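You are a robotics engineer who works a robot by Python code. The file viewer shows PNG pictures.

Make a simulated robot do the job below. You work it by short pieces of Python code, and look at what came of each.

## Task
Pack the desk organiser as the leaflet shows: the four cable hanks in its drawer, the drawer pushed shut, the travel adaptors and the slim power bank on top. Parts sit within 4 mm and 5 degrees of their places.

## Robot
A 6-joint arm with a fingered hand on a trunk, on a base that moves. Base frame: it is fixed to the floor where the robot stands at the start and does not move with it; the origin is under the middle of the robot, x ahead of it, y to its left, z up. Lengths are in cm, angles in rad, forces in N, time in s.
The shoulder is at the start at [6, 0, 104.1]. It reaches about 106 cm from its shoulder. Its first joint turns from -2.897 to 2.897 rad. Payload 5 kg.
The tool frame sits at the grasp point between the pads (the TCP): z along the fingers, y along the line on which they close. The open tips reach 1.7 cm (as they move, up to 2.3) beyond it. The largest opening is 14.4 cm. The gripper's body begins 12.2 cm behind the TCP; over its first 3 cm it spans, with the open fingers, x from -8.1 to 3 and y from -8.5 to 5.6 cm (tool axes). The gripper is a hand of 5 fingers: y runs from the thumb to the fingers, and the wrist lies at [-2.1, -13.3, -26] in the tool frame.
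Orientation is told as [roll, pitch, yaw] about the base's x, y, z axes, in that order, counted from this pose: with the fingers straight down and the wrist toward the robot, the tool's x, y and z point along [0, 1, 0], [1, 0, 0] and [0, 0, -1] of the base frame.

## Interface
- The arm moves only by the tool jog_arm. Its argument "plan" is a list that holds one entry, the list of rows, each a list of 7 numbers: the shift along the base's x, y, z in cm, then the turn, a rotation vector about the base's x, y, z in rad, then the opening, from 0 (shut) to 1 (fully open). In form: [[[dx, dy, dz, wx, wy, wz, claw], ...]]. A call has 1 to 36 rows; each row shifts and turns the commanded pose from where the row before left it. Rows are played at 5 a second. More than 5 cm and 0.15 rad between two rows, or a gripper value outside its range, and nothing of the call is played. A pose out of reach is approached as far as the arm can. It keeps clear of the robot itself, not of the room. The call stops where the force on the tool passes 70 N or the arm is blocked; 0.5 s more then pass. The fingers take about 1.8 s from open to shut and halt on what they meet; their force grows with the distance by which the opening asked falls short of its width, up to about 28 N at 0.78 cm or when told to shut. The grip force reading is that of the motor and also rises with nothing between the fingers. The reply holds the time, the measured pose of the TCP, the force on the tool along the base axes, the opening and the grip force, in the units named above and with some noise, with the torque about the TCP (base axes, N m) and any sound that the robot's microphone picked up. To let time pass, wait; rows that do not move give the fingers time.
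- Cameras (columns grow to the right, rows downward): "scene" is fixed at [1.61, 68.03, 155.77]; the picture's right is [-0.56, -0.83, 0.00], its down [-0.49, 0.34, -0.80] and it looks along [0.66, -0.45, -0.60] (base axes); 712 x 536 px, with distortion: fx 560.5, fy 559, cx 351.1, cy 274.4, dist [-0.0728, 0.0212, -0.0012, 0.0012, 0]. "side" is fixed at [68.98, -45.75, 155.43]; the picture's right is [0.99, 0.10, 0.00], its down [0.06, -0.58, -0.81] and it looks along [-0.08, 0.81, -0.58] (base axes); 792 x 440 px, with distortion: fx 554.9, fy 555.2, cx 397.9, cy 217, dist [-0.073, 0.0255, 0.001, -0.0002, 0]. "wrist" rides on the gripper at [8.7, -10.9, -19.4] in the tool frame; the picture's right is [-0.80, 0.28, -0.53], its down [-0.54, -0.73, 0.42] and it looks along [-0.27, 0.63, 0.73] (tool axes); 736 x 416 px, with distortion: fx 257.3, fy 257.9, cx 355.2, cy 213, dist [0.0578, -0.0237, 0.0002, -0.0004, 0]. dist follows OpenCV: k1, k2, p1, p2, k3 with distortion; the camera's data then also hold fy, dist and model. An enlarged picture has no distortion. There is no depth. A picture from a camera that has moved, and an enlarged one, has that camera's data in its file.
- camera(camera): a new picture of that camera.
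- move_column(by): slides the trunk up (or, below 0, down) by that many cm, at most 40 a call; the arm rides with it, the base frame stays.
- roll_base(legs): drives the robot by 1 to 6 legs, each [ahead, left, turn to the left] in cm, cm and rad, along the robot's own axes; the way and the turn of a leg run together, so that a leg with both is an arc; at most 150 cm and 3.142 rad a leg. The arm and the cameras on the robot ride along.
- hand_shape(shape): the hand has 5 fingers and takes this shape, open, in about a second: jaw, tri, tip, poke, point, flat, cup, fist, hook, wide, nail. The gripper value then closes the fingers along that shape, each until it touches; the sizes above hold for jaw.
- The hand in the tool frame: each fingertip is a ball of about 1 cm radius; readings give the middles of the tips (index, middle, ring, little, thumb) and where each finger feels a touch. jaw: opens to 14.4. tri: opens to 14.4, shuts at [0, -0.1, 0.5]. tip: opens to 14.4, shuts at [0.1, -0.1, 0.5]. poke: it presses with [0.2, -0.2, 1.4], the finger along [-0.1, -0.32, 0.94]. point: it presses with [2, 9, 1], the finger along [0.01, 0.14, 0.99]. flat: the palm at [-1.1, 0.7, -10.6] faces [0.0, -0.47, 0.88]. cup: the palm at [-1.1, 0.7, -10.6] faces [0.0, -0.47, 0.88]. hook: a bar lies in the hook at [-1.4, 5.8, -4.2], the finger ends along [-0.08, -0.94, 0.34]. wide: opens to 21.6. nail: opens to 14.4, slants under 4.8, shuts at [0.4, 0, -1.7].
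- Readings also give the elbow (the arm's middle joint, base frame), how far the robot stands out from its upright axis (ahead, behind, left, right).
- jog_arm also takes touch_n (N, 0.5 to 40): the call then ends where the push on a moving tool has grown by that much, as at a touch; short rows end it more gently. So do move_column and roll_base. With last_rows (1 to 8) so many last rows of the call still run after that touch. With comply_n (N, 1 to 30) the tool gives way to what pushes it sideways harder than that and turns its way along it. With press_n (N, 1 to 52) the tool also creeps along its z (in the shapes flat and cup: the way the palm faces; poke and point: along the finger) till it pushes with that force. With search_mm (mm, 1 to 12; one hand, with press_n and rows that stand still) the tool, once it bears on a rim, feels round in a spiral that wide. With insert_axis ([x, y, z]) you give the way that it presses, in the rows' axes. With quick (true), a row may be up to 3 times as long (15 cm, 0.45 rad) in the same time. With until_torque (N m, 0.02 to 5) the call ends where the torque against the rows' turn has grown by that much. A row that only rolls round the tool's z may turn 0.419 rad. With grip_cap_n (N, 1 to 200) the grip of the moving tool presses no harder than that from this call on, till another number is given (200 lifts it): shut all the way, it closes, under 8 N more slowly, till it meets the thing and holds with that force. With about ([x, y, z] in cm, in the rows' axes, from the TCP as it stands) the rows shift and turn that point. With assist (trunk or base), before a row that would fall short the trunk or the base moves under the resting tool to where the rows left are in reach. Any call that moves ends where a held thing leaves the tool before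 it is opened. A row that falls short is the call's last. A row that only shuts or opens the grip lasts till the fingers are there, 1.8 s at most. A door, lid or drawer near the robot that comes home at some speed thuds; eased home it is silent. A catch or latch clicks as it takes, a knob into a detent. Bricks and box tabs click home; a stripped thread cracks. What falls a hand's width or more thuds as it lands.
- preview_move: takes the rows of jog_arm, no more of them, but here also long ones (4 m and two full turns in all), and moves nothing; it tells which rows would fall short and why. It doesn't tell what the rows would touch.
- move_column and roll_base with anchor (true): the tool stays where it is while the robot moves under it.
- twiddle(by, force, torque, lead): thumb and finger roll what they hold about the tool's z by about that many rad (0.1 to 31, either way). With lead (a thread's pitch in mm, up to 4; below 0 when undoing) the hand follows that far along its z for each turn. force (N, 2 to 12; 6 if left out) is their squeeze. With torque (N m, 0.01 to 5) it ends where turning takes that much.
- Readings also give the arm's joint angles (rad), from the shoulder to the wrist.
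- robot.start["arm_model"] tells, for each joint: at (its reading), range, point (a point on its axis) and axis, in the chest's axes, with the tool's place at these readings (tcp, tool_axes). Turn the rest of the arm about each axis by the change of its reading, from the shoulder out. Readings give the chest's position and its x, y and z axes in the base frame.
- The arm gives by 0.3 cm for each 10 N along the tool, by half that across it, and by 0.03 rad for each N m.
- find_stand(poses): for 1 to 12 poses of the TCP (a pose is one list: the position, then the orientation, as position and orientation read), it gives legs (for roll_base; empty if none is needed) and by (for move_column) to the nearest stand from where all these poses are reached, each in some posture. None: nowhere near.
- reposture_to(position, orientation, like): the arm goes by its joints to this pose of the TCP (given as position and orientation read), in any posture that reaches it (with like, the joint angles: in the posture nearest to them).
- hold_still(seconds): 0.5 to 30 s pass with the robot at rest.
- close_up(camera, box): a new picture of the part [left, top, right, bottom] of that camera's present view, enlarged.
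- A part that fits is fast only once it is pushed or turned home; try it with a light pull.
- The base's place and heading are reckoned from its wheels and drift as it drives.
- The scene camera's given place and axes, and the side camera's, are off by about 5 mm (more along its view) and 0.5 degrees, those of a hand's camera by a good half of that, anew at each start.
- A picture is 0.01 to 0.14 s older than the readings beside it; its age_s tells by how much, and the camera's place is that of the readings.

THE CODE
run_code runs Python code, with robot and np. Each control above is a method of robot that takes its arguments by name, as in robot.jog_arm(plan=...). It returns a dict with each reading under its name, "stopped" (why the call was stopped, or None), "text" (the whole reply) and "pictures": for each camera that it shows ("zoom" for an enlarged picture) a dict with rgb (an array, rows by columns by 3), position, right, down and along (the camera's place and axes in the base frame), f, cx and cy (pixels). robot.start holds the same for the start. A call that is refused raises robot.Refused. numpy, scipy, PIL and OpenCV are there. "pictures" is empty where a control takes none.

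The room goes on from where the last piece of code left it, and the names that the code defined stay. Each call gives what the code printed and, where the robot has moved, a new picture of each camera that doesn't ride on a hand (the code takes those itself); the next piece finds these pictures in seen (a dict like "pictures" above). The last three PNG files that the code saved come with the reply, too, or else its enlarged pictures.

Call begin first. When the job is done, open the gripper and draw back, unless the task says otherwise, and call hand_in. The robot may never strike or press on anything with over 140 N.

Request:
begin()

```text
The code runs in /workdir/runs/start0.
clock: 0.0
position: [46.26, -13.69, 111.53]
orientation: [0.0, 0.001, 0.001]
ft_force: [0.4, 0.0, 0.1]
wrist_torque: [0.02, -0.01, 0.07]
width: 14.37
grip_force: 0.0
shape: jaw
fingertips: [[0.87, 8.17, 0.49], [-1.55, 8.21, 0.55], [-3.92, 8.28, -0.07], [-6.13, 8.04, -2.6], [0.03, -8.24, 0.29]]
joint angles: [0.532, -0.394, 0.0, 2.079, 0.105, 1.077, -0.977]
elbow: [-2.6, 5.11, 137.89]
trunk travel left (down, up): [-45.0, 14.0]
robot x, y, heading: [0.06, 0.18, -0.004]
stands out: [57.0, 31.9, 31.9, 31.9]
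chest position: [0.01, -0.03, 104.13]
chest axes: [[1.0, 0.0, -0.0002], [0.0, 1.0, -0.0002], [0.0002, 0.0002, 1.0]]
at 0 s; pictures: scene, side
```

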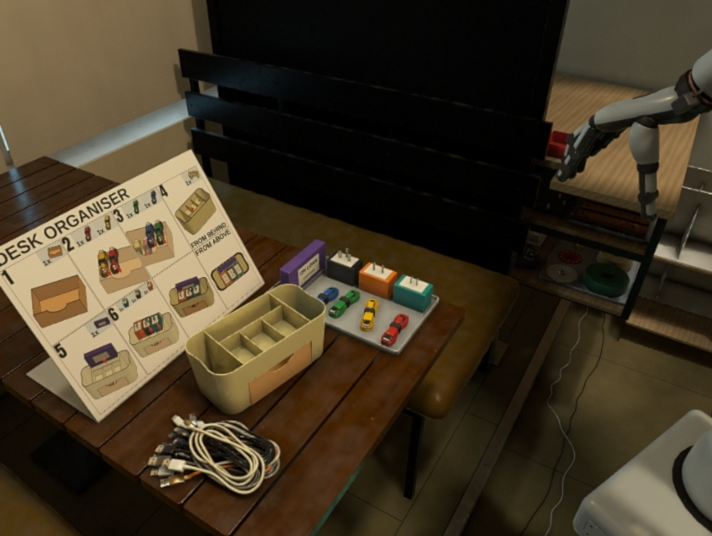

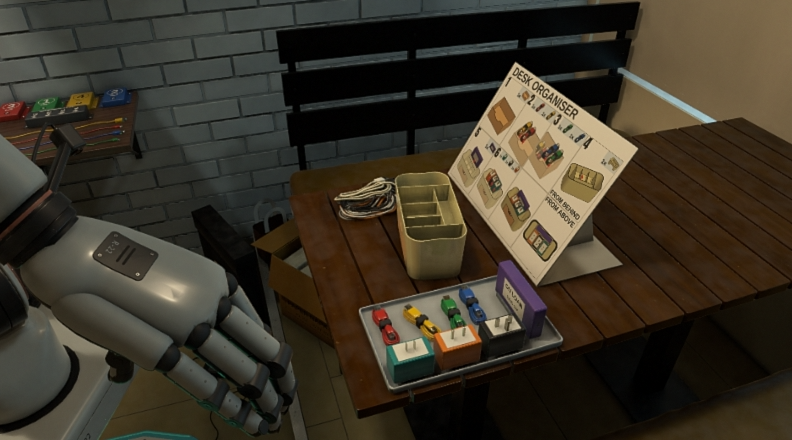

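```python
import json
print({k:(v if k!='pictures' else list(v.keys())) for k,v in robot.start.items()})
from PIL import Image
def save(p,name):
    Image.fromarray(p['rgb']).save(name)
r=robot.close_up(camera='scene', box=[0,140,280,430]); save(r['pictures']['zoom'],'a.png'); print(r['pictures']['zoom']['rgb'].shape, {k:v for k,v in r['pictures']['zoom'].items() if k!='rgb'})
r=robot.close_up(camera='side', box=[440,55,650,295]); save(r['pictures']['zoom'],'b.png')
r=robot.camera(camera='wrist'); save(r['pictures']['wrist'],'c.png'); print({k:v for k,v in r['pictures']['wrist'].items() if k!='rgb'})
```

```text
{'stopped': None, 'text': 'clock: 0.0\nposition: [46.26, -13.69, 111.53]\norientation: [0.0, 0.001, 0.001]\nft_force: [0.4, 0.0, 0.1]\nwrist_torque: [0.02, -0.01, 0.07]\nwidth: 14.37\ngrip_force: 0.0\nshape: jaw\nfingertips: [[0.87, 8.17, 0.49], [-1.55, 8.21, 0.55], [-3.92, 8.28, -0.07], [-6.13, 8.04, -2.6], [0.03, -8.24, 0.29]]\njoint angles: [0.532, -0.394, 0.0, 2.079, 0.105, 1.077, -0.977]\nelbow: [-2.6, 5.11, 137.89]\ntrunk travel left (down, up): [-45.0, 14.0]\nrobot x, y, heading: [0.06, 0.18, -0.004]\nstands out: [57.0, 31.9, 31.9, 31.9]\nchest position: [0.01, -0.03, 104.13]\nchest axes: [[1.0, 0.0, -0.0002], [0.0, 1.0, -0.0002], [0.0002, 0.0002, 1.0]]', 'clock': 0.0, 'position': [46.26, -13.69, 111.53], 'orientation': [0.0, 0.001, 0.001], 'ft_force': [0.4, 0.0, 0.1], 'wrist_torque': [0.02, -0.01, 0.07], 'width': 14.37, 'grip_force': 0.0, 'shape': 'jaw', 'fingertips': [[0.87, 8.17, 0.49], [-1.55, 8.21, 0.55], [-3.92, 8.28, -0.07], [-6.13, 8.04, -2.6], [0.03, -8.24, 0.29]], 'joint angles': [0.532, -0.394, 0.0, 2.079, 0.105, 1.077, -0.977], 'elbow': [-2.6, 5.11, 137.89], 'trunk travel left (down, up)': [-45.0, 14.0], 'robot x, y, heading': [0.06, 0.18, -0.004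], 'stands out': [57.0, 31.9, 31.9, 31.9], 'chest position': [0.01, -0.03, 104.13], 'chest axes': [[1.0, 0.0, -0.0002], [0.0, 1.0, -0.0002], [0.0002, 0.0002, 1.0]], 'pictures': ['scene', 'wrist', 'side'], 'arm_model': {'at': [0.53302, -0.3941, 0.0, 2.07886, 0.10437, 1.07669, -0.97756], 'range': [[-2.86234, 2.86234], [-1.46608, 2.05949], [0.0, 0.0], [0.03491, 2.56563], [-2.86234, 2.86234], [-2.86234, 2.86234], [-3.00197, 3.00197]], 'point': [[5.98, -0.02, -17.14], [5.98, -0.02, 0.03], [2.47, 2.05, 9.82], [-2.61, 5.04, 34.19], [9.01, -1.81, 36.59], [32.88, -15.9, 33.42], [37.1, -15.9, 27.83]], 'axis': [[0.0002, 0.0002, -1.0], [0.5081, 0.8613, 0.0002], [0.0, 0.0, 0.0], [0.5081, 0.8613, 0.0002], [0.8557, -0.5048, -0.1136], [0.8744, 0.4841, 0.0329], [0.602, 0.0001, -0.7985]], 'slides': [False, False, False, False, False, False, False], 'tcp': [46.22, -13.76, 7.4], 'tool_axes': [[0.0, 1.0, 0.0002], [1.0, 0.0, 0.0002], [0.0002, 0.0002, -1.0]]}}
(539, 712, 3) {'position': array([  1.61,  68.03, 155.77]), 'right': array([-0.5606, -0.8281,  0.    ]), 'down': array([-0.495 ,  0.3351, -0.8017]), 'along': array([ 0.6639, -0.4494, -0.5977]), 'f': 1004.7, 'cx': 678.4, 'cy': 248.7, 'age_s': 0.082}
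{'position': array([ 35.18,  -4.93, 130.79]), 'right': array([ 0.283, -0.796,  0.535]), 'down': array([-0.726 , -0.5423, -0.4228]), 'along': array([ 0.6268, -0.2688, -0.7314]), 'f': 257.3, 'cx': 355.2, 'cy': 213.0, 'fy': 257.9, 'dist': array([ 0.0578, -0.0237,  0.0002, -0.0004,  0.    ]), 'model': 'radial', 'age_s': 0.028}
at 0 s; pictures: a.png, b.png, c.png
```

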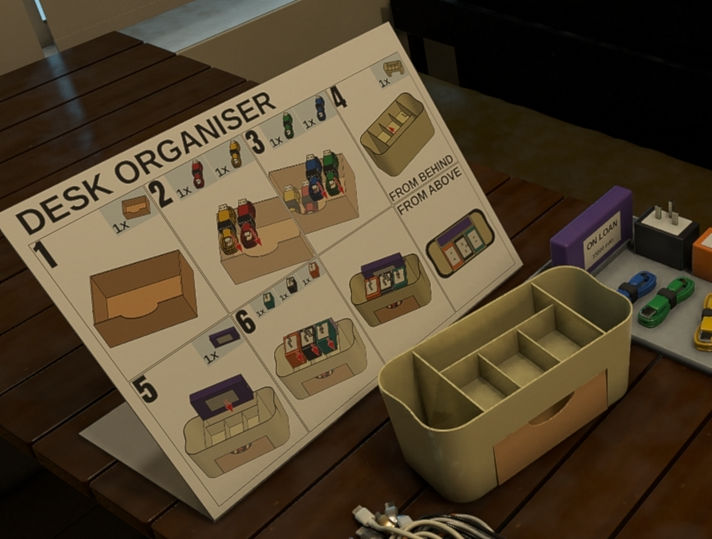

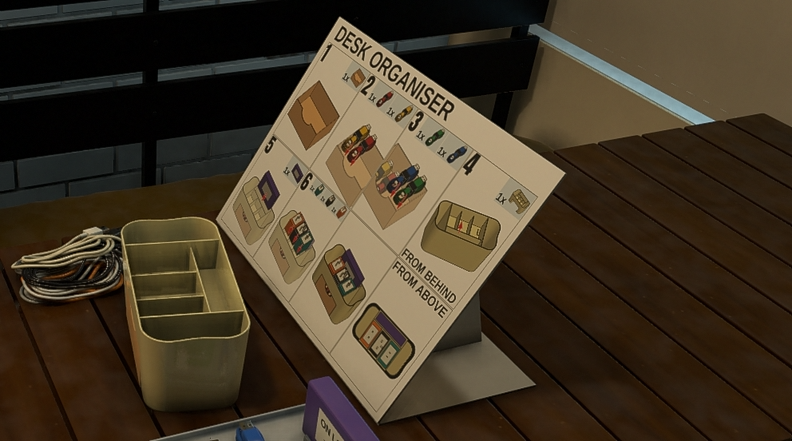

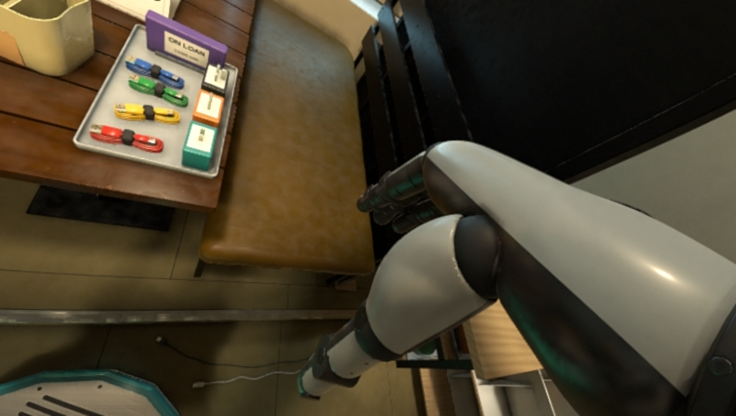

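```python
r=robot.close_up(camera='scene', box=[70,200,190,300]); save(r['pictures']['zoom'],'a.png')
r=robot.close_up(camera='scene', box=[150,225,270,325]); save(r['pictures']['zoom'],'b.png')
r=robot.close_up(camera='scene', box=[65,295,195,405]); save(r['pictures']['zoom'],'c.png')
```

```text
at 0 s; pictures: a.png, b.png, c.png
```

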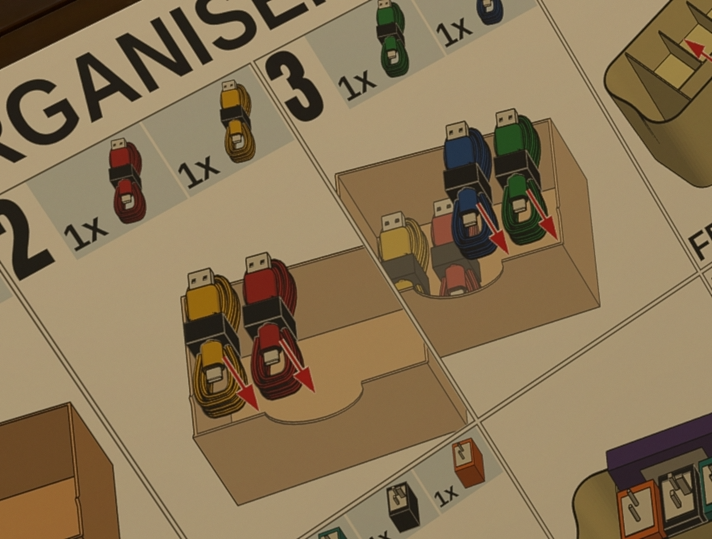

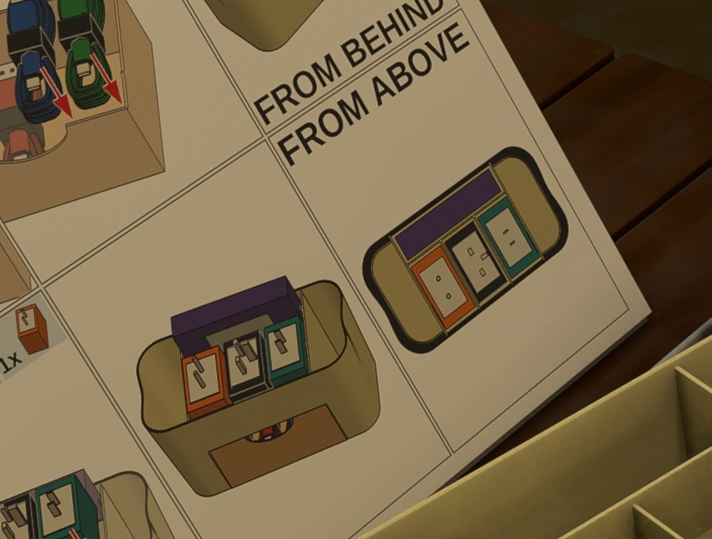

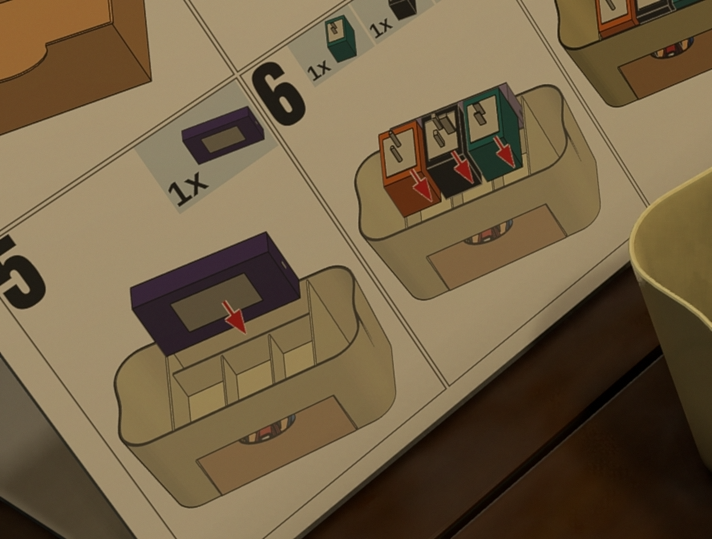

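```python
Z={}
r=robot.close_up(camera='scene', box=[270,230,450,365]); Z['s_tray']=r['pictures']['zoom']; save(r['pictures']['zoom'],'a.png')
r=robot.close_up(camera='side', box=[345,255,575,400]); Z['d_tray']=r['pictures']['zoom'];save(r['pictures']['zoom'],'b.png')
r=robot.close_up(camera='scene', box=[165,275,355,420]); Z['s_org']=r['pictures']['zoom'];save(r['pictures']['zoom'],'c.png')
```

```text
at 0 s; pictures: a.png, b.png, c.png
```

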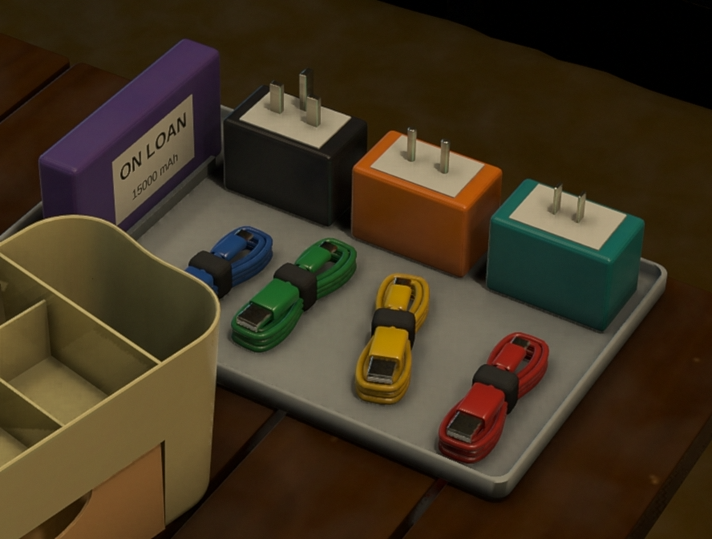

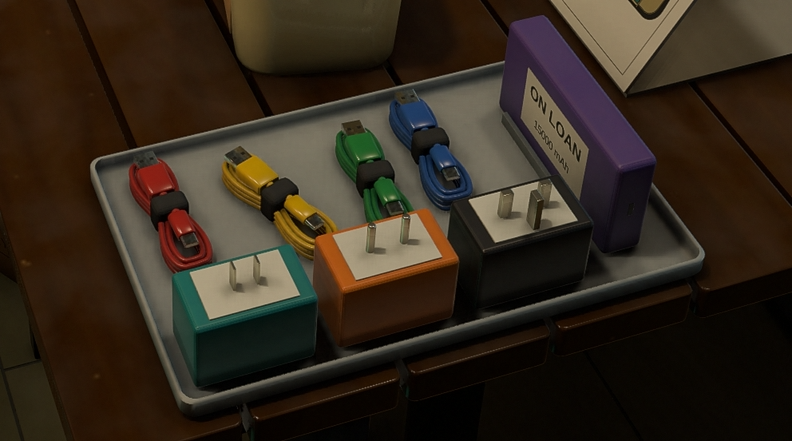

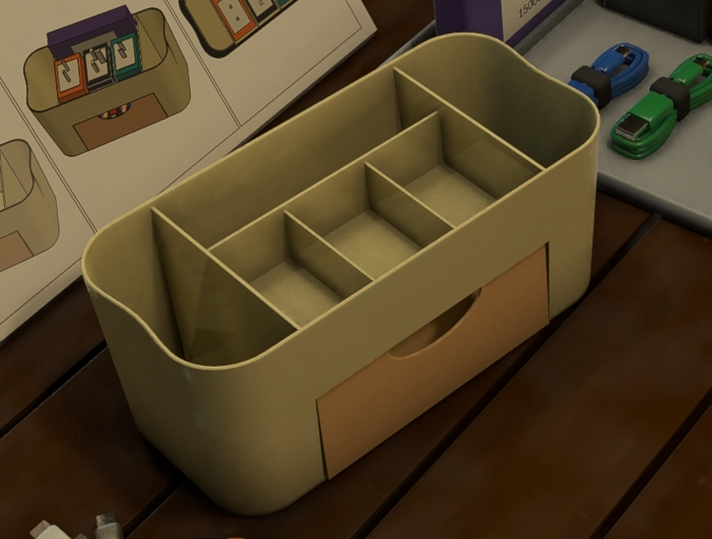

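```python
import cv2
def ray(p,u,v):
    if 'dist' in p and p['dist'] is not None:
        K=np.array([[p['f'],0,p['cx']],[0,p.get('fy',p['f']),p['cy']],[0,0,1]])
        x,y=cv2.undistortPoints(np.array([[[u,v]]],float),K,np.array(p['dist'],float))[0,0]
    else:
        x=(u-p['cx'])/p['f']; y=(v-p['cy'])/p.get('fy',p['f'])
    d=x*np.array(p['right'])+y*np.array(p['down'])+np.array(p['along'])
    return np.array(p['position'],float), d/np.linalg.norm(d)
def onz(p,u,v,z):
    o,d=ray(p,u,v); return o+d*(z-o[2])/d[2]
def tri(*obs):
    A=np.zeros((3,3));b=np.zeros(3);R=[]
    for p,u,v in obs:
        o,d=ray(p,u,v);M=np.eye(3)-np.outer(d,d);A+=M;b+=M@o;R.append((o,M))
    X=np.linalg.solve(A,b)
    return X.round(2),[round(float(np.linalg.norm(M@(X-o))),2) for o,M in R]
def proj(p,X):
    X=np.atleast_2d(np.array(X,float))-p['position']
    c=np.stack([X@p['right'],X@p['down'],X@p['along']],1)
    x=c[:,0]/c[:,2];y=c[:,1]/c[:,2]
    if 'dist' in p and p['dist'] is not None:
        k1,k2,p1,p2,k3=p['dist'];r2=x*x+y*y;k=1+k1*r2+k2*r2**2+k3*r2**3
        x,y=x*k+2*p1*x*y+p2*(r2+2*x*x), y*k+p1*(r2+2*y*y)+2*p2*x*y
    return np.stack([p['f']*x+p['cx'],p.get('fy',p['f'])*y+p['cy']],1)
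r=robot.close_up(camera='side', box=[330,160,550,290]); Z['d_org']=r['pictures']['zoom'];save(r['pictures']['zoom'],'a.png')
s,d=Z['s_tray'],Z['d_tray']
print('teal pin',tri((s,558,187),(d,257,256)), tri((s,582,195),(d,233,262)))
print('orange pin',tri((s,412,130),(d,406,215)), tri((s,445,142),(d,371,224)))
print('black earth',tri((s,307,71),(d,535,194)))
print('red usb',tri((s,460,428),(d,146,160)))
print('yel usb',tri((s,380,369),(d,238,156)))
print('grn usb',tri((s,253,317),(d,353,128)))
```

```text
teal pin (array([65.66, 10.95, 91.84]), [0.07, 0.07]) (array([64.5 , 10.42, 91.86]), [0.08, 0.08])
orange pin (array([73.09, 14.23, 92.13]), [0.05, 0.05]) (array([71.34, 13.47, 92.11]), [0.02, 0.02])
black earth (array([79.73, 16.  , 92.58]), [0.01, 0.01])
red usb (array([58.62, 21.81, 87.12]), [0.05, 0.05])
yel usb (array([63.84, 22.56, 87.21]), [0.03, 0.03])
grn usb (array([70.31, 25.46, 87.24]), [0.02, 0.02])
at 0 s; pictures: a.png
```

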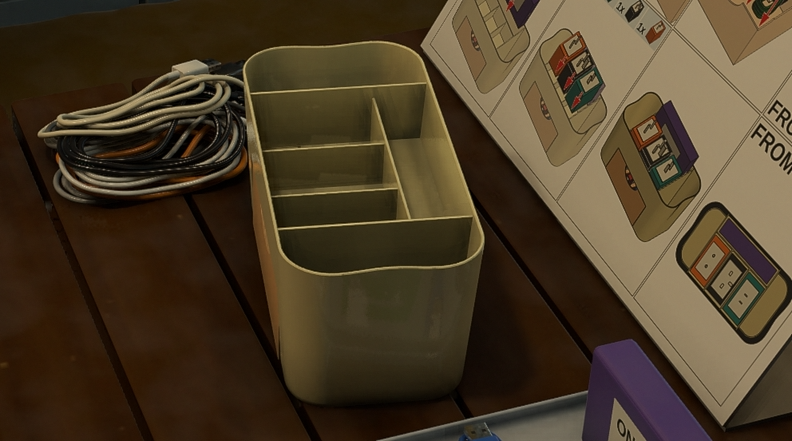

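```python
s,d=Z['s_org'],Z['d_org']
pts={'divL back':((153,208),(426,84)),'divL front':((300,329),(252,93)),'divR back':((394,67),(473,216)),'divR front':((544,169),(279,229)),
'long L':((205,249),(373,98)),'long R':((438,112),(410,219)),'d1 back':((286,211),(384,144)),'d2 back':((365,163),(398,187))}
for k,(a,b) in pts.items(): print(k,tri((s,*a),(d,*b)))
s,d=Z['s_tray'],Z['d_tray']
print('tray corner',tri((s,500,484),(d,95,163)),tri((s,664,270),(d,187,408)))
print('teal top',tri((s,612,258),(d,176,275)),tri((s,643,220),(d,191,331)),tri((s,490,221),(d,292,246)),tri((s,527,180),(d,317,298)))
print('teal bottom',tri((s,637,288),(d,196,387)))
print('pb top',tri((s,186,41),(d,655,158)),tri((s,218,50),(d,620,168)),tri((s,41,157),(d,543,17)),tri((s,70,172),(d,511,24)))
for u,v in [(317,400),(549,242),(327,480),(549,322)]:
    print(ray(Z['s_org'],u,v))
```

```text
divL back (array([69.72, 50.47, 94.91]), [0.01, 0.01])
divL front (array([59.39, 48.32, 94.98]), [0.01, 0.01])
divR back (array([72.62, 37.19, 94.95]), [0.02, 0.02])
divR front (array([62.25, 35.01, 94.95]), [0.05, 0.05])
long L (array([66.6 , 49.46, 94.37]), [0.01, 0.01])
long R (array([69.1 , 36.88, 94.58]), [0.17, 0.17])
d1 back (array([67.45, 45.35, 93.83]), [0.02, 0.02])
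d2 back (array([68.41, 41.  , 93.86]), [0.06, 0.06])
tray corner (array([55.52, 22.  , 86.31]), [0.05, 0.05]) (array([62.79,  5.87, 86.21]), [0.08, 0.08])
teal top (array([61.58, 10.83, 90.11]), [0.07, 0.07]) (array([62.86,  7.57, 90.03]), [0.12, 0.12]) (array([67.35, 13.63, 89.83]), [0.04, 0.04]) (array([68.81, 10.19, 89.98]), [0.04, 0.04])
teal bottom (array([63.  ,  7.49, 85.71]), [0.0, 0.0])
pb top (array([86.17, 19.44, 92.29]), [0.11, 0.11]) (array([84.31, 18.55, 92.33]), [0.02, 0.02]) (array([81.08, 30.67, 92.31]), [0.03, 0.03]) (array([79.24, 30.03, 92.21]), [0.09, 0.09])
(array([  1.61,  68.03, 155.77]), array([ 0.64672864, -0.22318082, -0.72933695]))
(array([  1.61,  68.03, 155.77]), array([ 0.63831802, -0.34755955, -0.68684239]))
(array([  1.61,  68.03, 155.77]), array([ 0.62103506, -0.21294277, -0.75430155]))
(array([  1.61,  68.03, 155.77]), array([ 0.61587804, -0.33281526, -0.71409261]))
at 0 s; pictures: none, as the robot has not moved
```

```python
r=robot.close_up(camera='scene', box=[0,140,280,430]); s=r['pictures']['zoom']
r=robot.close_up(camera='side', box=[440,55,650,295]); d=r['pictures']['zoom']
TR=tri((s,389,22),(d,566,173)); BR=tri((s,524,265),(d,378,423)); BL=tri((s,216,520),(d,216,219)); TL=tri((s,-3,213),(d,338,16))
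print(TL,TR,BR,BL)
TL,TR,BR,BL=[x[0] for x in (TL,TR,BR,BL)]
ex=(TR-TL+BR-BL)/2; ey=(BL-TL+BR-TR)/2; print(np.linalg.norm(ex),np.linalg.norm(ey),ex@ey)
LW,LH=np.linalg.norm(ex),np.linalg.norm(ey); ex/=LW; ey/=LH
L0=(TL+TR+BR+BL)/4-ex*LW/2-ey*LH/2
def rect(p,O,ex,ey,x0,x1,y0,y1,s):
    xs=np.arange(x0,x1,1/s); ys=np.arange(y0,y1,1/s)
    X,Y=np.meshgrid(xs,ys); P=O+X[...,None]*ex+Y[...,None]*ey
    uv=proj(p,P.reshape(-1,3)).reshape(*X.shape,2).astype(np.float32)
    return cv2.remap(p['rgb'],uv[...,0],uv[...,1],cv2.INTER_CUBIC)
def zoomat(cam,P,pad=0,base=None):
    b=base or robot.start['pictures'][cam]
    uv=proj(b,P); l,t=uv.min(0)-pad; rr,bb=uv.max(0)+pad
    H,W=b['rgb'].shape[:2]
    return robot.close_up(camera=cam,box=[int(max(0,l)),int(max(0,t)),int(min(W,rr+1)),int(min(H,bb+1))])['pictures']['zoom']
def gam(im,g=0.6): return (255*(im/255.)**g).astype(np.uint8)
LP={}
def panel(i,j,cam='scene'):
    x0,x1=LW*i/4-0.8,LW*(i+1)/4+0.8; y0,y1=(3,LH*0.57) if j==0 else (LH*0.53,LH)
    P=[L0+x*ex+y*ey for x in (x0,x1) for y in (y0,y1)]
    z=zoomat(cam,P); LP[(i,j,cam)]=z
    return rect(z,L0,ex,ey,x0,x1,y0,y1,60)
Image.fromarray(gam(np.hstack([panel(1,0),panel(2,0)[:,:]]))).save('a.png')
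Image.fromarray(gam(np.hstack([panel(2,1),panel(3,1)[:,:]]))).save('b.png')
Image.fromarray(gam(np.hstack([panel(0,0),panel(3,0)[:,:]]))).save('c.png')
```

```text
(array([ 82.68,  75.68, 112.25]), [0.05, 0.05]) (array([100.4 ,  37.85, 111.89]), [0.06, 0.06]) (array([86.82, 31.71, 85.73]), [0.08, 0.08]) (array([69.3 , 69.95, 85.9 ]), [0.03, 0.03])
41.91891995268962 30.10414672433019 -4.822300000000037
at 0 s; pictures: a.png, b.png, c.png
```

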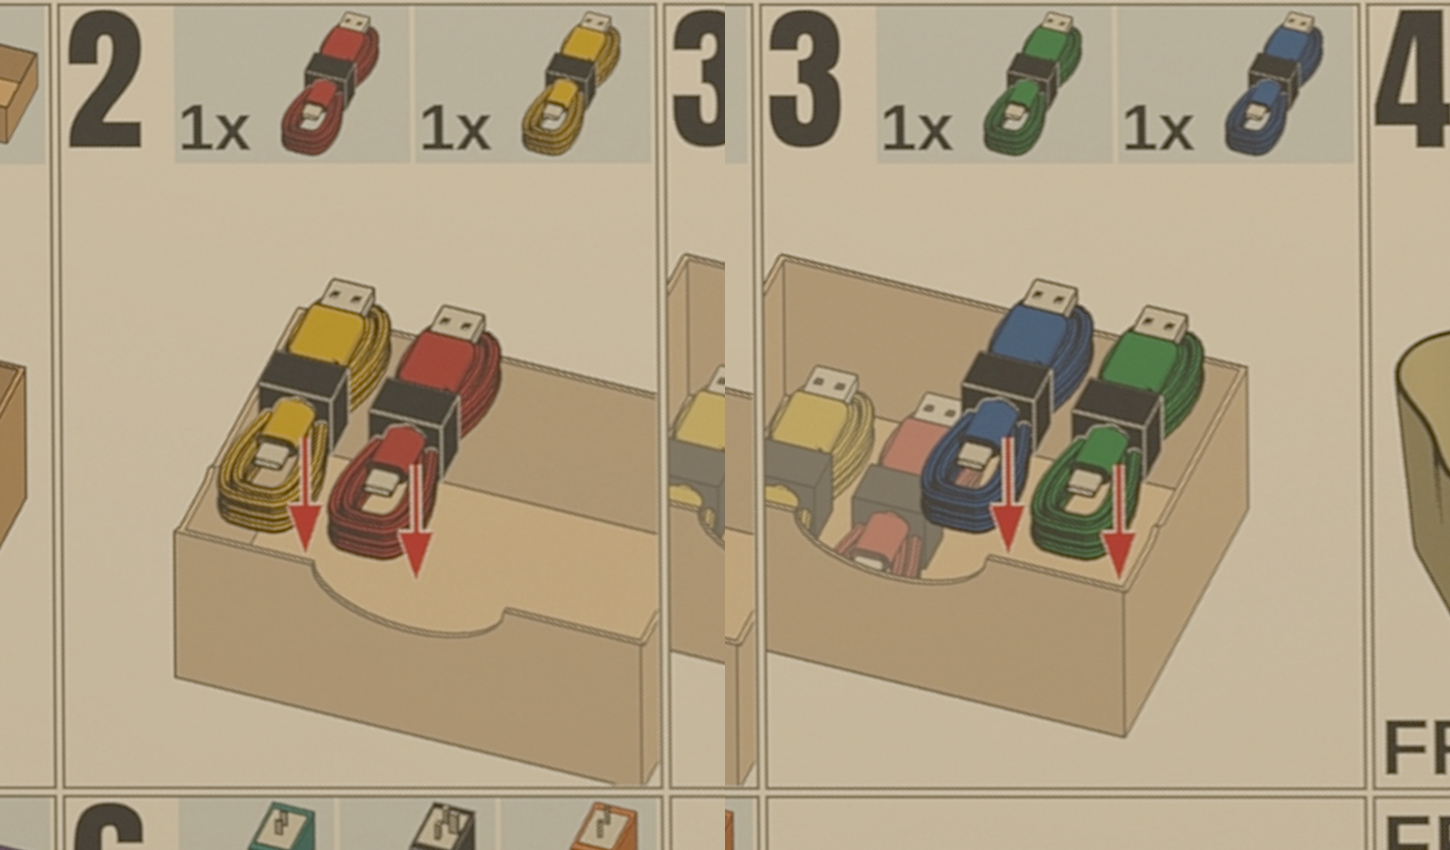

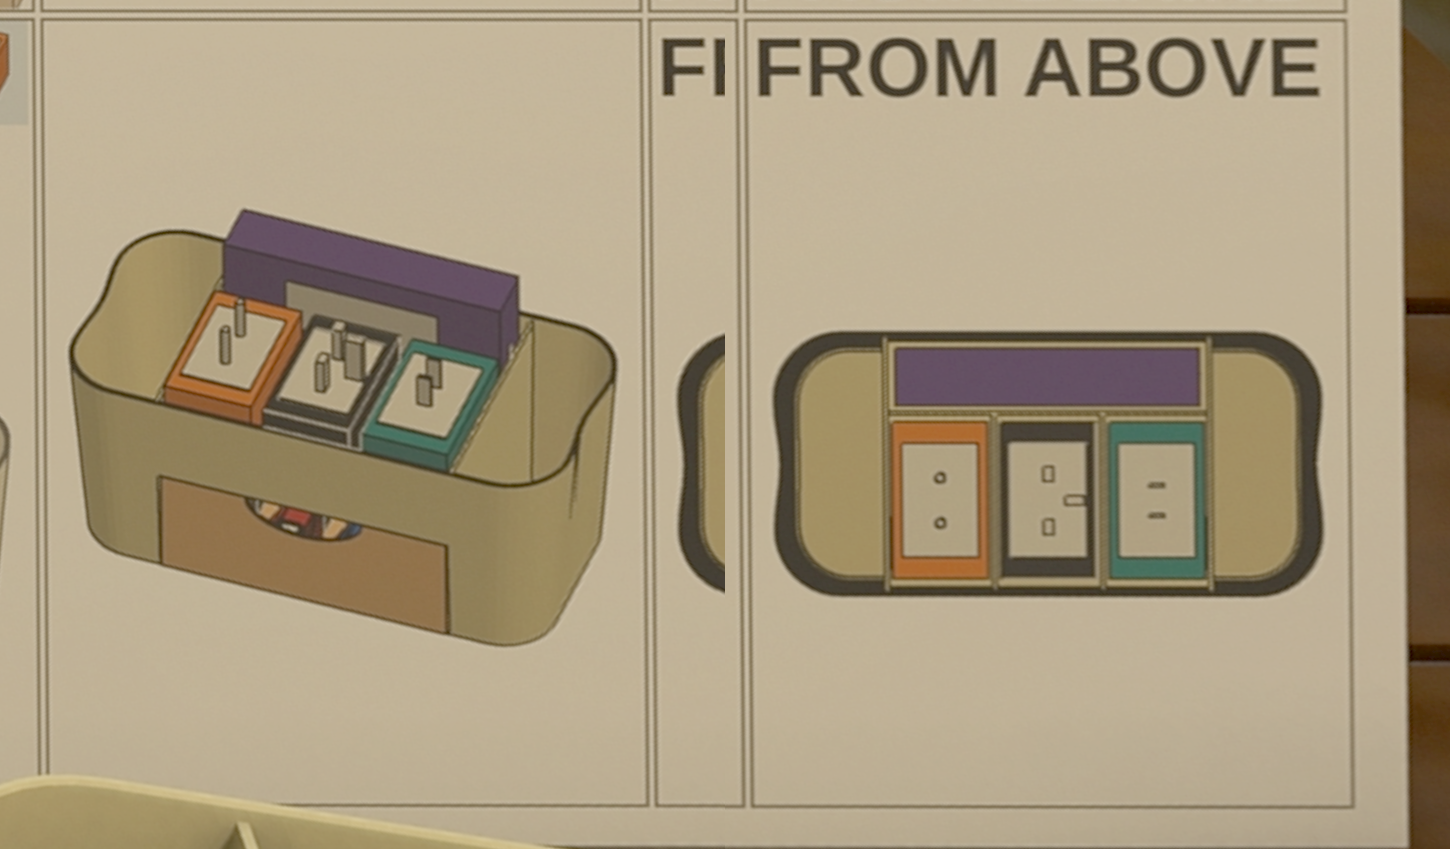

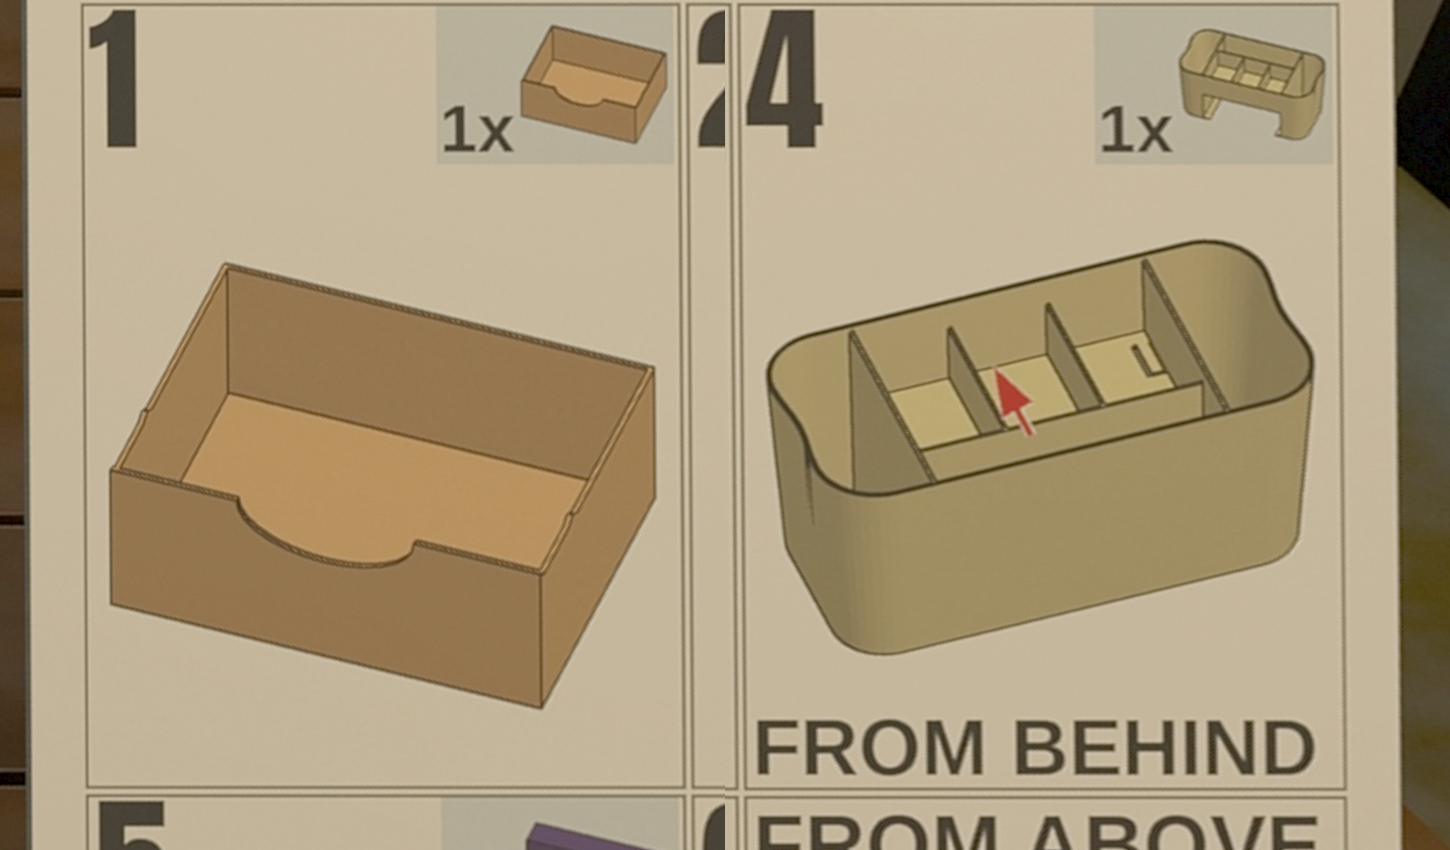

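```python
from scipy.spatial.transform import Rotation as Rot
R0=np.array([[0,1,0],[1,0,0],[0,0,-1]],float).T
def Rof(o): return Rot.from_euler('xyz',o).as_matrix()@R0
def oof(R): return Rot.from_matrix(R@R0.T).as_euler('xyz')
S={'r':robot.start,'g':1.0}
def upd(r,show=True):
    S['r']=r
    if show: print('pos',r['position'],'ori',np.round(np.degrees(r['orientation']),1),'F',r['ft_force'],'T',r['wrist_torque'],'w',r['width'],'gf',r['grip_force'],'stop',r['stopped'])
    ex_=[l for l in r['text'].split('\n') if not any(l.startswith(k) for k in ['clock','position','orientation','ft_force','wrist_torque','width','grip_force','shape','fingertips','joint angles','elbow','trunk travel','robot x','stands out','chest ','at '])]
    if ex_ and show: print('   ',ex_)
    return r
def cur(): return np.array(S['r']['position'],float),Rof(S['r']['orientation'])
def rows_to(P=None,R=None,g=None,step=3.0,astep=0.12,frm=None,n=None):
    p0,R_=frm if frm is not None else cur()
    dp=np.zeros(3) if P is None else np.array(P,float)-p0
    w=np.zeros(3) if R is None else Rot.from_matrix(R@R_.T).as_rotvec()
    n=n or int(max(1,np.ceil(np.linalg.norm(dp)/step),np.ceil(np.linalg.norm(w)/astep)))
    g=S['g'] if g is None else g
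    return [[*map(float,dp/n),*map(float,w/n),float(g)] for _ in range(n)]
def jog(rows,show=True,**kw):
    r=None
    for i in range(0,len(rows),36):
        r=robot.jog_arm(plan=[rows[i:i+36]],**kw); S['g']=rows[min(len(rows),i+36)-1][6]
        if r['stopped']: break
    return upd(r,show)
def go(P=None,R=None,g=None,step=3.0,astep=0.12,show=True,**kw):
    return jog(rows_to(P,R,g,step,astep),show,**kw)
def prev(P=None,R=None):
    r=robot.preview_move(plan=[rows_to(P,R,step=10,astep=0.3)]); print(r['text'])
def Ryaw(deg): return Rof([0,0,np.radians(deg)])
def tips():
    p,R=cur(); return (p+np.array(S['r']['fingertips'])@R.T).round(2)
def look(cam,C,rad,name=None,g=0.65):
    C=np.array(C,float)
    P=[C+rad*np.array(v) for v in [(1,0,0),(-1,0,0),(0,1,0),(0,-1,0),(0,0,1),(0,0,-1)]]
    base=robot.camera(camera='wrist')['pictures']['wrist'] if cam=='wrist' else None
    z=zoomat(cam,P,base=base)
    if name: Image.fromarray(gam(z['rgb'],g)).save(name)
    return z
prev([45,15,108],Ryaw(0))
go([45,15,108],Ryaw(0))
r=upd(robot.hand_shape(shape='nail')); print(r['fingertips'])
r=jog([[0,0,0,0,0,0,0.15]]); print(r['fingertips'])
look('side',[45,15,111],9,'a.png'); look('scene',[45,15,111],9,'b.png')
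save(robot.camera(camera='wrist')['pictures']['wrist'],'c.png')
```

```text
every row is in reach
fingertips at the last pose, as now bent (base frame): [[53.1, 15.8, 107.4], [53.2, 13.3, 107.3], [53.3, 11.0, 107.9], [53.0, 8.8, 110.5], [36.7, 14.9, 107.6]]
pos [44.88, 14.99, 107.9] ori [-0.1  0.1  0.1] F [0.4, -0.2, -0.2] T [0.01, -0.03, 0.01] w 14.37 gf 0.0 stop None
    ["joints allow a turn about the tool's z of: [3.665, -2.269]"]
pos [44.99, 14.88, 107.83] ori [-0.1  0.1 -0.1] F [0.0, -0.3, 0.6] T [0.0, 0.03, -0.02] w 14.0 gf 0.1 stop None
[[0.14, 7.59, 0.63], [-1.32, -0.51, -5.99], [-3.72, -1.14, -7.52], [-5.18, -1.21, -7.94], [0.03, -8.24, 0.29]]
pos [44.99, 14.88, 107.81] ori [0.  0.1 0.1] F [-0.2, -0.5, -0.3] T [-0.01, -0.01, -0.03] w 2.28 gf 0.0 stop None
    ['mean force: [-0.03, -0.01, -0.02]', "joints allow a turn about the tool's z of: [3.665, -2.269]"]
[[0.46, 2.18, -1.6], [-1.26, -0.4, -6.74], [-3.46, -0.94, -7.82], [-5.08, -1.21, -8.86], [0.29, -2.2, -1.77]]
at 7 s; pictures: scene, side, a.png, b.png, c.png
```

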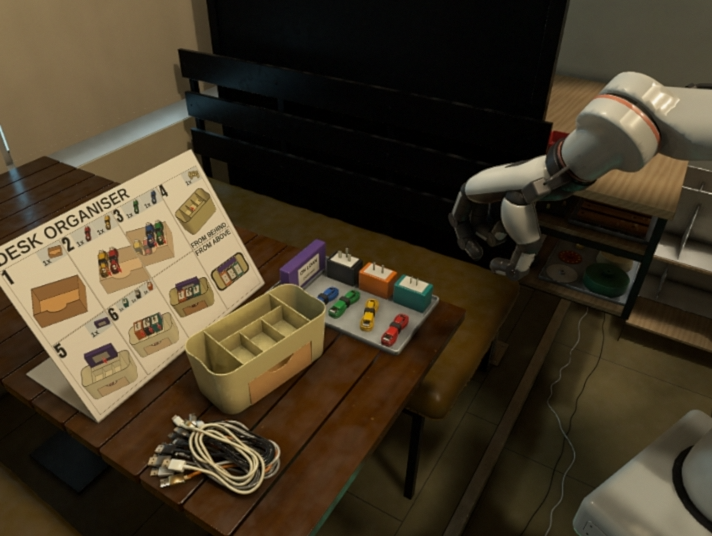

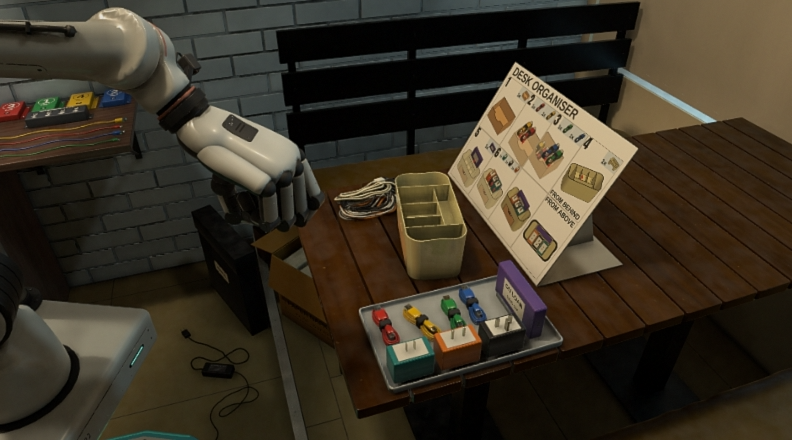

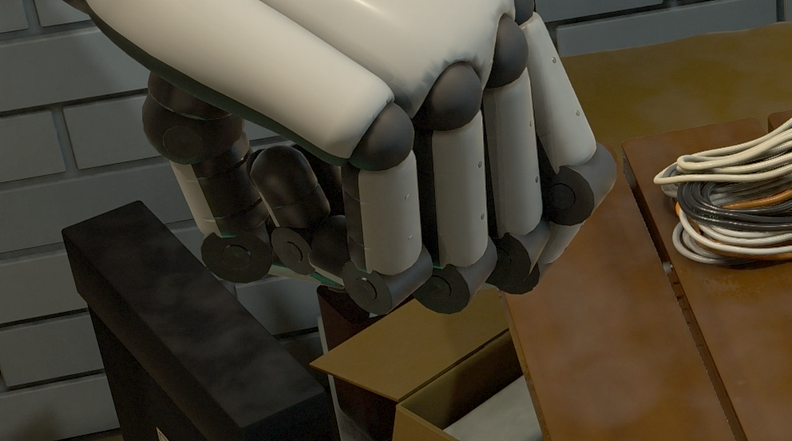

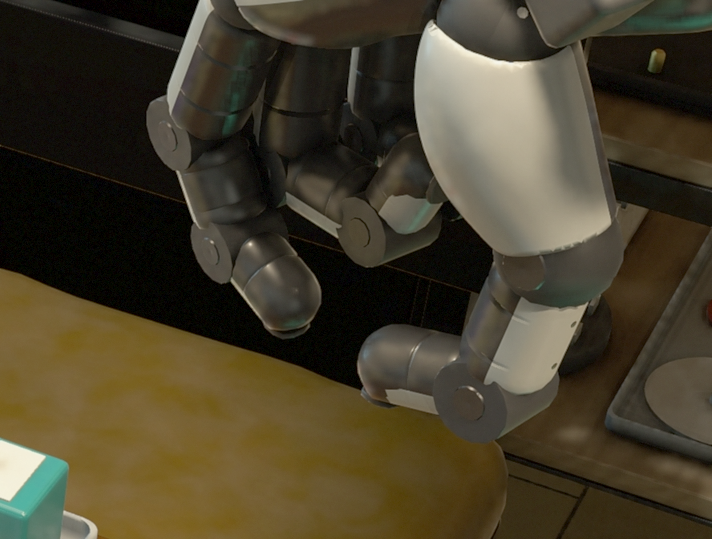

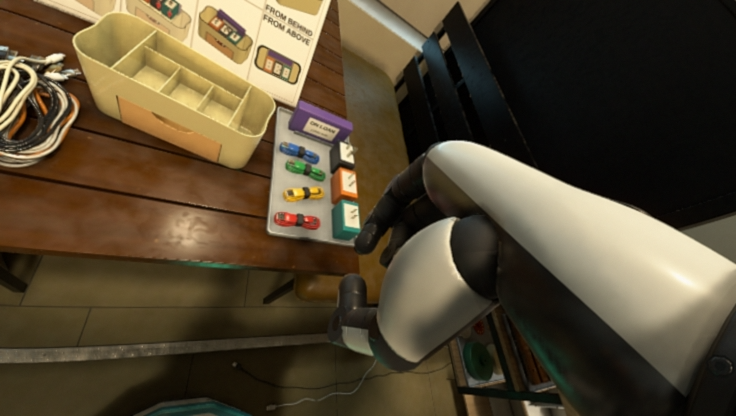

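```python
T=tips(); print(T)
look('scene',(T[0]+T[4])/2,4.5,'a.png',0.5)
z=look('wrist',(T[0]+T[4])/2,4.5,'b.png',0.5)
Z['w_notch']=look('wrist',[60.8,41.7,89.5],8,'c.png',0.7)
```

```text
[[ 47.17  15.34 109.41]
 [ 44.6   13.62 114.55]
 [ 44.06  11.42 115.63]
 [ 43.79   9.8  116.67]
 [ 42.79  15.17 109.58]]
at 7 s; pictures: a.png, b.png, c.png
```

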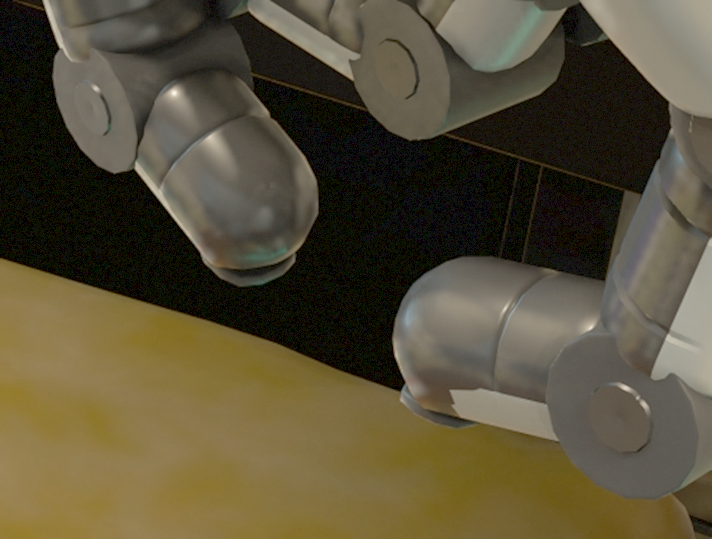

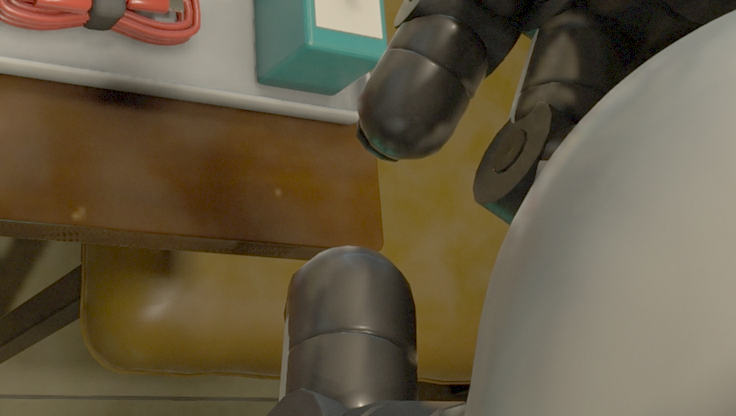

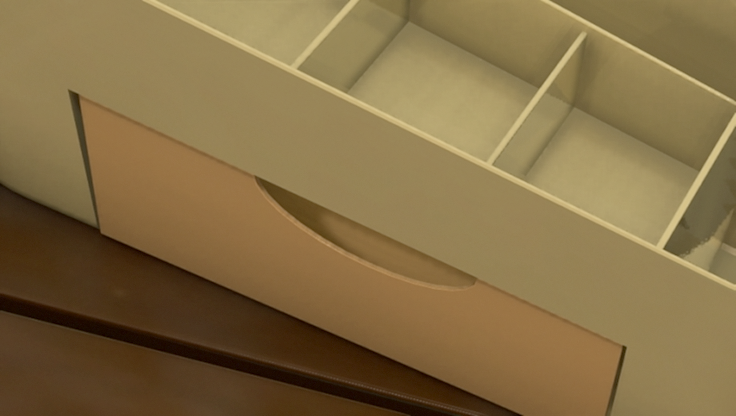

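```python
Z['s_notch']=look('scene',[60.8,41.7,88.5],6.5,'a.png',0.6)
s,w=Z['s_org'],Z['w_notch']
for k,(a,b) in {'open TL':((317,400),(69,90)),'open TR':((549,242),(628,346)),'drawer BL':((327,480),(101,234)),'notch L':((388,355),(255,178)),'notch R':((481,289),(476,284)),'d1 front':((374,279),(294,67)),'d2 front':((455,229),(489,164)),'d2 back':((365,163),(585,33)),'divR front':((544,169),(660,249))}.items():
    print(k,tri((s,*a),(w,*b)))
print(proj(w,[[68.41,41,93.86],[62.25,35.01,94.95]]))
```

```text
open TL (array([58.85, 48.15, 90.78]), [0.3, 0.3])
open TR (array([61.78, 35.11, 90.64]), [0.26, 0.26])
drawer BL (array([59.11, 48.14, 85.36]), [0.37, 0.37])
notch L (array([59.89, 44.35, 90.36]), [0.26, 0.26])
notch R (array([61.02, 39.06, 90.35]), [0.36, 0.36])
d1 front (array([60.99, 44.1 , 93.83]), [0.3, 0.3])
d2 front (array([61.96, 39.68, 93.71]), [0.25, 0.25])
d2 back (array([68.08, 40.99, 93.7 ]), [0.29, 0.29])
divR front (array([62.  , 35.02, 94.81]), [0.32, 0.32])
[[597.58335327  14.64675192]
 [672.16677225 230.22291535]]
at 7 s; pictures: a.png
```

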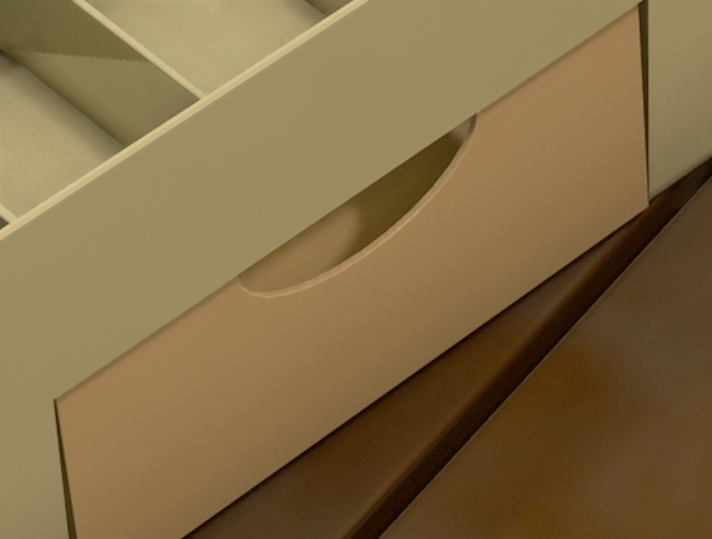

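```python
s=Z['s_org']
for z in (85.2,85.4,85.6):
    print(z,onz(s,327,480,z).round(2),onz(s,549,322,z).round(2))
BLd=onz(s,327,480,85.4);BRd=onz(s,549,322,85.4)
e=(BRd-BLd)/np.linalg.norm(BRd-BLd); print(np.linalg.norm(BRd-BLd),np.degrees(np.arctan2(e[1],e[0]))+90)
im=rect(Z['s_notch'],BLd,e,np.array([0,0,-1.]),-1,14,-7,1,80)
im=gam(im,0.6).copy()
for k in range(0,8): cv2.line(im,(0,80*k),(1200,80*k),(255,0,0),1)
for k in range(0,16): cv2.line(im,(80*k,0),(80*k,640),(255,0,0),1)
Image.fromarray(im).save('a.png')
def topview(p,z,x0,x1,y0,y1,s,grid=5):
    # up = +x, left = +y
    im=gam(rect(p,np.array([x1,y1,z],float),np.array([0,-1.,0]),np.array([-1.,0,0]),0,y1-y0,0,x1-x0,s),0.6).copy()
    if grid:
        for x in np.arange(np.ceil(x0/grid)*grid,x1,grid):
            r_=int((x1-x)*s); cv2.line(im,(0,r_),(im.shape[1],r_),(0,255,255),1); cv2.putText(im,'%g'%x,(2,r_-2),0,0.4,(255,255,255),1)
        for y in np.arange(np.ceil(y0/grid)*grid,y1,grid):
            c=int((y1-y)*s); cv2.line(im,(c,0),(c,im.shape[0]),(0,255,255),1); cv2.putText(im,'%g'%y,(c+2,12),0,0.4,(255,255,255),1)
    return im
Image.fromarray(topview(seen['scene'],85.2,25,100,-5,80,12)).save('b.png')
```

```text
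85.2 [59.71 48.11 85.2 ] [62.47 35.14 85.2 ]
85.4 [59.55 48.16 85.4 ] [62.3  35.23 85.4 ]
85.6 [59.38 48.22 85.6 ] [62.13 35.33 85.6 ]
13.221421999109978 12.023199735133758
at 7 s; pictures: a.png, b.png
```

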